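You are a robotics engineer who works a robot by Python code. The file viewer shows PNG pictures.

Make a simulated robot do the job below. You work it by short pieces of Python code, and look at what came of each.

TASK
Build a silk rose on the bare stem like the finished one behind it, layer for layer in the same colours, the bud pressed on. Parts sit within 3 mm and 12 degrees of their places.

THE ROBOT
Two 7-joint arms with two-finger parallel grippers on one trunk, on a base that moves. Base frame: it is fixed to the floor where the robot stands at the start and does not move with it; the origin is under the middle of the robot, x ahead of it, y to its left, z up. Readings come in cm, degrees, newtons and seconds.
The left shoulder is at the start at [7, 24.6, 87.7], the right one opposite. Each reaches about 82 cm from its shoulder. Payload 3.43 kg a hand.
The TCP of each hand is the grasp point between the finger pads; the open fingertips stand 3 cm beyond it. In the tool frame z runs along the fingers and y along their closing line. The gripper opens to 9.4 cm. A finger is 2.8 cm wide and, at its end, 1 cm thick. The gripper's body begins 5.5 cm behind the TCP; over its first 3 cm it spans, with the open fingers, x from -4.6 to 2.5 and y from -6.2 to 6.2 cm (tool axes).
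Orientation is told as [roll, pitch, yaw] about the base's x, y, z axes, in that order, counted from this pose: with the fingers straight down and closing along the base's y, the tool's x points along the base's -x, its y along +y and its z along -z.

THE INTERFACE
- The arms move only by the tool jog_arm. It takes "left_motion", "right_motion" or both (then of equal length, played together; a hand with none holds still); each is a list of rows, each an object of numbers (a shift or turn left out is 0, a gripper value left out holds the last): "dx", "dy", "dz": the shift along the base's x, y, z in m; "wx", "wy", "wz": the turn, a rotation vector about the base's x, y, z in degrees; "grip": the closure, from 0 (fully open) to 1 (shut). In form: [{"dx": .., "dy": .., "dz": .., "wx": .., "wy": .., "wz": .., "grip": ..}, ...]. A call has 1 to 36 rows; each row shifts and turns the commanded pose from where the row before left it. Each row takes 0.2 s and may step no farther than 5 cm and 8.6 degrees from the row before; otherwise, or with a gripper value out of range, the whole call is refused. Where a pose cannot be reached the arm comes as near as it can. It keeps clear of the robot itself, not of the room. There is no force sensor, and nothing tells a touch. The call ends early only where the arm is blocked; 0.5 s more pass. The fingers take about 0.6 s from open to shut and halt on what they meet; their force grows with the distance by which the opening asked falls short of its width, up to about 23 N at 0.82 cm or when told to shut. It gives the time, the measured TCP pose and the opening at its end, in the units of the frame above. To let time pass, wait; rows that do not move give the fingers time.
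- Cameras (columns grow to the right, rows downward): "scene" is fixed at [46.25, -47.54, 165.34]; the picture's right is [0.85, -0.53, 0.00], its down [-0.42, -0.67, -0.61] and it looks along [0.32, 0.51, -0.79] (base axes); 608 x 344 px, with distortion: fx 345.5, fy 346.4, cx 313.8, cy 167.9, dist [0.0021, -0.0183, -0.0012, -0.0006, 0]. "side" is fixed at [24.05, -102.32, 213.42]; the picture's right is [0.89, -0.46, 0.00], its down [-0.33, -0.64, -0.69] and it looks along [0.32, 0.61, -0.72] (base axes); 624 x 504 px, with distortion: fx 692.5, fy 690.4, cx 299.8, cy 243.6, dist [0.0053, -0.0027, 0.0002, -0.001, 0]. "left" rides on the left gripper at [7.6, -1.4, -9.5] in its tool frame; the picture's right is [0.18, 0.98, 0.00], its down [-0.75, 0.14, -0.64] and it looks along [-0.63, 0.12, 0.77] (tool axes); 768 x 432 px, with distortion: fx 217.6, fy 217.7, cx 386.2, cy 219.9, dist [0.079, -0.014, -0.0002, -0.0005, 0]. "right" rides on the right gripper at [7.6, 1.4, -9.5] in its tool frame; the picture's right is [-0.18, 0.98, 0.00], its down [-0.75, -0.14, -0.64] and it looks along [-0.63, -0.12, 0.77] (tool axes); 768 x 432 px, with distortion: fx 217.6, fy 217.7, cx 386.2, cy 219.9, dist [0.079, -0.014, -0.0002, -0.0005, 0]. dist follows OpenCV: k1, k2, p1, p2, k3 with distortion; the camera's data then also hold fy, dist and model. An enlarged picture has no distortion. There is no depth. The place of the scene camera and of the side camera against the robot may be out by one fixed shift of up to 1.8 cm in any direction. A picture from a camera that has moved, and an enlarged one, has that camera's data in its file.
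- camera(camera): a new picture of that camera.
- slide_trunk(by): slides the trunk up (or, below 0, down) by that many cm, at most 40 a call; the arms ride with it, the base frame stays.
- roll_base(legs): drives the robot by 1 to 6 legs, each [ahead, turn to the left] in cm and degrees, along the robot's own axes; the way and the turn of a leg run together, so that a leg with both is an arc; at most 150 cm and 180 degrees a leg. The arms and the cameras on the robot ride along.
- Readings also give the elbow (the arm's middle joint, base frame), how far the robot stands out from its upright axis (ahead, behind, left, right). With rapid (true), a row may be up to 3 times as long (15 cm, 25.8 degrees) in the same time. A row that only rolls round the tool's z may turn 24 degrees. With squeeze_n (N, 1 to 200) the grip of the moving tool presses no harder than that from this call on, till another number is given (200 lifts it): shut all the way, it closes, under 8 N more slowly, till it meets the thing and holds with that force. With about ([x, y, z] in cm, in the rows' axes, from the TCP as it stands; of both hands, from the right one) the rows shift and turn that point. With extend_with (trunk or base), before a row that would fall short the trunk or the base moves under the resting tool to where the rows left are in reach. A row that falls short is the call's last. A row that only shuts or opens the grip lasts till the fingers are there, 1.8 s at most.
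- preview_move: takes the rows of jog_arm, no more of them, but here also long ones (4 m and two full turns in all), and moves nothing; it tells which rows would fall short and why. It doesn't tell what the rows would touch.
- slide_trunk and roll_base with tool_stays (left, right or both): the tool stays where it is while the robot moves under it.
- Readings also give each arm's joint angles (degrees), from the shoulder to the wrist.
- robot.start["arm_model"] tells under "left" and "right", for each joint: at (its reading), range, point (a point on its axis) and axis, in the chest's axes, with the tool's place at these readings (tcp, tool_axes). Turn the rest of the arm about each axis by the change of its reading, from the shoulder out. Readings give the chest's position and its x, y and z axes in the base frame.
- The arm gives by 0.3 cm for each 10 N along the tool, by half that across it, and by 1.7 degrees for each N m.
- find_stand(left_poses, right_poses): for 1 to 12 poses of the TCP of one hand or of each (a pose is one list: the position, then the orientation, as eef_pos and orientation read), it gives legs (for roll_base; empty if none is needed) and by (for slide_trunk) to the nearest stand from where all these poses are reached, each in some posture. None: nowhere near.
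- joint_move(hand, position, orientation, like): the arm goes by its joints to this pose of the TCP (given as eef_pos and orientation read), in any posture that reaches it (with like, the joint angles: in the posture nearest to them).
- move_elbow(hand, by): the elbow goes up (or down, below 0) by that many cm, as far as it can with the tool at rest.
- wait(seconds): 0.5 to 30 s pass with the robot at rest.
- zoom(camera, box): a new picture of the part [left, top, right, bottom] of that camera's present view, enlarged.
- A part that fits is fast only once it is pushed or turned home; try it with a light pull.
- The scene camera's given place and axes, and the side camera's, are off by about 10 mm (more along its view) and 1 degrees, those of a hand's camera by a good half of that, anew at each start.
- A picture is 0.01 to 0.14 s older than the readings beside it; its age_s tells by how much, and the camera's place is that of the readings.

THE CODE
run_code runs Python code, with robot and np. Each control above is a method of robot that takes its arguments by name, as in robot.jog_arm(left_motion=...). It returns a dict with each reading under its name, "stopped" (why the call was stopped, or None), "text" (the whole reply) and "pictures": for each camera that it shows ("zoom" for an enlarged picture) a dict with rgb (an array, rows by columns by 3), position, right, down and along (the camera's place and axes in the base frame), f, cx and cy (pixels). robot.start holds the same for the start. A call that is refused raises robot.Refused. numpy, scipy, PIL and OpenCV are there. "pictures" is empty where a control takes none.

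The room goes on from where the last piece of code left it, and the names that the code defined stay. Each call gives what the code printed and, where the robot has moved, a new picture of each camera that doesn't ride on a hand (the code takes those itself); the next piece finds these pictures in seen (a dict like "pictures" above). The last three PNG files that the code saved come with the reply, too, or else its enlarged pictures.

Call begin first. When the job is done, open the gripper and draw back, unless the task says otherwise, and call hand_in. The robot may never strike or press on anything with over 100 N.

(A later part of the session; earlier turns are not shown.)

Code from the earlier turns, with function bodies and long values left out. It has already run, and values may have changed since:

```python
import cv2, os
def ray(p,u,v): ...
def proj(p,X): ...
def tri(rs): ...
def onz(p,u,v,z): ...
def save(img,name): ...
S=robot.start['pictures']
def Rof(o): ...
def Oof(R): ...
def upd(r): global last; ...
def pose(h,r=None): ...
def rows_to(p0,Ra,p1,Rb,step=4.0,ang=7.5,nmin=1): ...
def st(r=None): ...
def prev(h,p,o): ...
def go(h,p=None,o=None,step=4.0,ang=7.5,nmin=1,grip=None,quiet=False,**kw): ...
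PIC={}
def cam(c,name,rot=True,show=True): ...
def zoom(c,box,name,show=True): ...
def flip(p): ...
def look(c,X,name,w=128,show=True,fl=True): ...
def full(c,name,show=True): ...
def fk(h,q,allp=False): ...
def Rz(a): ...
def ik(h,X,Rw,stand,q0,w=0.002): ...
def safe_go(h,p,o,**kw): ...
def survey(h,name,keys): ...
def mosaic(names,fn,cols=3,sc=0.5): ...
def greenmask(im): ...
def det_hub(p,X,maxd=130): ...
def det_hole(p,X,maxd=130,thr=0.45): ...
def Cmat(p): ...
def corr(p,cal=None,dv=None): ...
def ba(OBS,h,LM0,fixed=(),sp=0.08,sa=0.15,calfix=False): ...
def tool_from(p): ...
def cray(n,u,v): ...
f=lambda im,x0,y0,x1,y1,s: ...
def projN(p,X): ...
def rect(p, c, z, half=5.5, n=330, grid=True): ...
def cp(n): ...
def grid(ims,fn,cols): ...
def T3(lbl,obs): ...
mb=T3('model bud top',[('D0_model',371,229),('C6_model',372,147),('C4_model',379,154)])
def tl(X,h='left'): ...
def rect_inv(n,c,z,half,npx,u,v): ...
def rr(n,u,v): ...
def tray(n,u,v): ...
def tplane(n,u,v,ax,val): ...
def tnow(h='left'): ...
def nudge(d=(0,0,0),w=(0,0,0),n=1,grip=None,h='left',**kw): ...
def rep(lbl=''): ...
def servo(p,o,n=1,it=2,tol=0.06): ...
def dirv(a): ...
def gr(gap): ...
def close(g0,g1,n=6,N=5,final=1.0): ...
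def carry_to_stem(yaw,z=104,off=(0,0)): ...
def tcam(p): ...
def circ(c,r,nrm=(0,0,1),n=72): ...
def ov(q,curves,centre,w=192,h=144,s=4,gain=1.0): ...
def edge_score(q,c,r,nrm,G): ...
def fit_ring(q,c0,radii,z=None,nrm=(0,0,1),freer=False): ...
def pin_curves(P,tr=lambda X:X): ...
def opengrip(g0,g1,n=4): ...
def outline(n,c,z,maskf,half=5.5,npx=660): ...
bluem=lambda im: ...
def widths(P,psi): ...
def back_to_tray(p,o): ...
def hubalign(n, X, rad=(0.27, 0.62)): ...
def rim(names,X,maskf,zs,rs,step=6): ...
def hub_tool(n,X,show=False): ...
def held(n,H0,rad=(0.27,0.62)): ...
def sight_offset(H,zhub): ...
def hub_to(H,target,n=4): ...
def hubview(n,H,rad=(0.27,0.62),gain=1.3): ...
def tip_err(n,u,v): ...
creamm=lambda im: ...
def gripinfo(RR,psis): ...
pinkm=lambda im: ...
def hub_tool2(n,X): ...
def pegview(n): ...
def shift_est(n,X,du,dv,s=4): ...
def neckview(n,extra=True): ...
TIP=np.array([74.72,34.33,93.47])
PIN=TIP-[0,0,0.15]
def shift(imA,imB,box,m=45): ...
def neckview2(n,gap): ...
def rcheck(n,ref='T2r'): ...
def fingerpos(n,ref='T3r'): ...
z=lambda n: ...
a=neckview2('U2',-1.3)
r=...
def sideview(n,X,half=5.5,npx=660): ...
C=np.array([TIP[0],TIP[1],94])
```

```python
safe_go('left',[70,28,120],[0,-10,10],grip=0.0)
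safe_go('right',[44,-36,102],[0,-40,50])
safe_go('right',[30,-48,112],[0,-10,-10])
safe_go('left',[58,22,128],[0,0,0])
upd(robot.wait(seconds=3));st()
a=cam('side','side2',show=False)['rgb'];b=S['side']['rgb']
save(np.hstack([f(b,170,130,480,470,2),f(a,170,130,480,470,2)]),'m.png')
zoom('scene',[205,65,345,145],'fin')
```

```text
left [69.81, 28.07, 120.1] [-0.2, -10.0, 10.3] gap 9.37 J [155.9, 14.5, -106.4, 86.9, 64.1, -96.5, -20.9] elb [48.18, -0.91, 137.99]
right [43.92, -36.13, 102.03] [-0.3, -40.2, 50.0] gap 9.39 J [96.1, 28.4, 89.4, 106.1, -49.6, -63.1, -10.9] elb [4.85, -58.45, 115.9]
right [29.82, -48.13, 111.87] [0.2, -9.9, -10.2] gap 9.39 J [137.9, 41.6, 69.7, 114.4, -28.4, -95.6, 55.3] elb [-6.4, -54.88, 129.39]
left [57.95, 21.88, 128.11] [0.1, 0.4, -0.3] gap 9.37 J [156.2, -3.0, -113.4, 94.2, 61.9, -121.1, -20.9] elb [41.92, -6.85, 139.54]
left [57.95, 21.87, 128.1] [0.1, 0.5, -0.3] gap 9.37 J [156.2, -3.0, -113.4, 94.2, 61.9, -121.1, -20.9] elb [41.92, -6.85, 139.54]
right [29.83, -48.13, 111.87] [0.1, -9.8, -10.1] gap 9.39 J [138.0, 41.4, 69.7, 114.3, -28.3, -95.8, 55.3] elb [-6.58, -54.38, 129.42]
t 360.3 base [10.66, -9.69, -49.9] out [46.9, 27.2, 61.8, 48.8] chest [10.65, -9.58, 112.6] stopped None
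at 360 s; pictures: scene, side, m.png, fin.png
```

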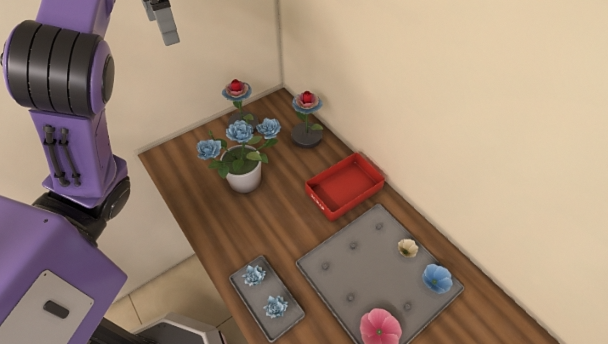

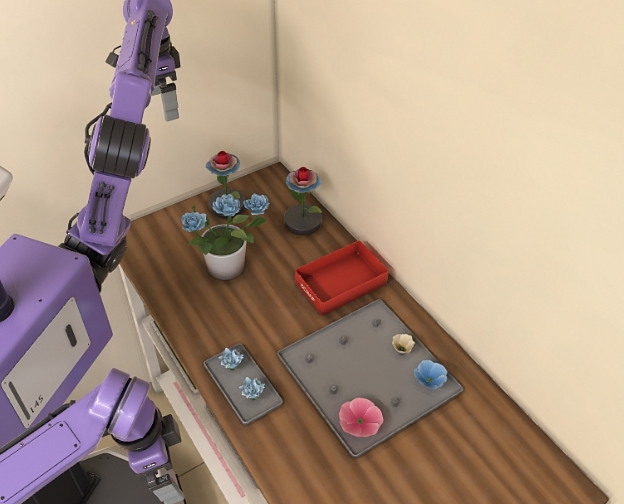

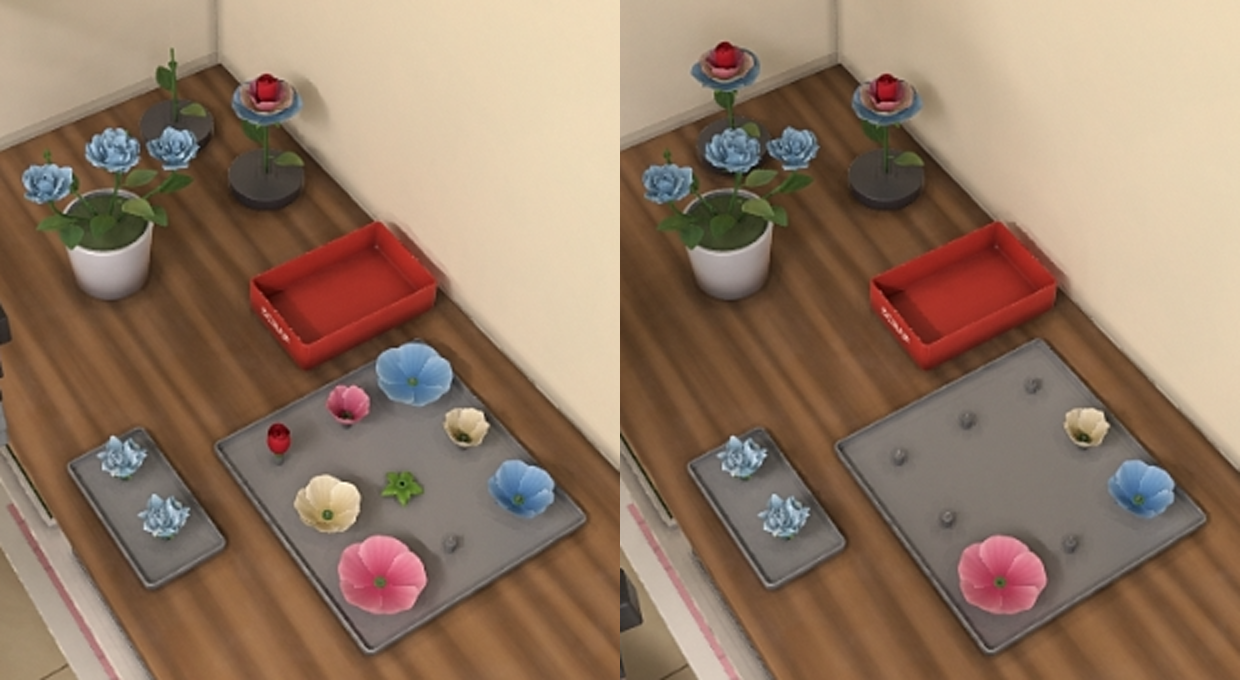

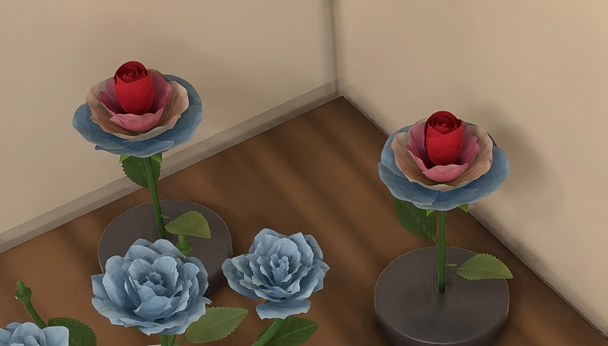

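Request:
hand_in()

```text
Handed in.
```

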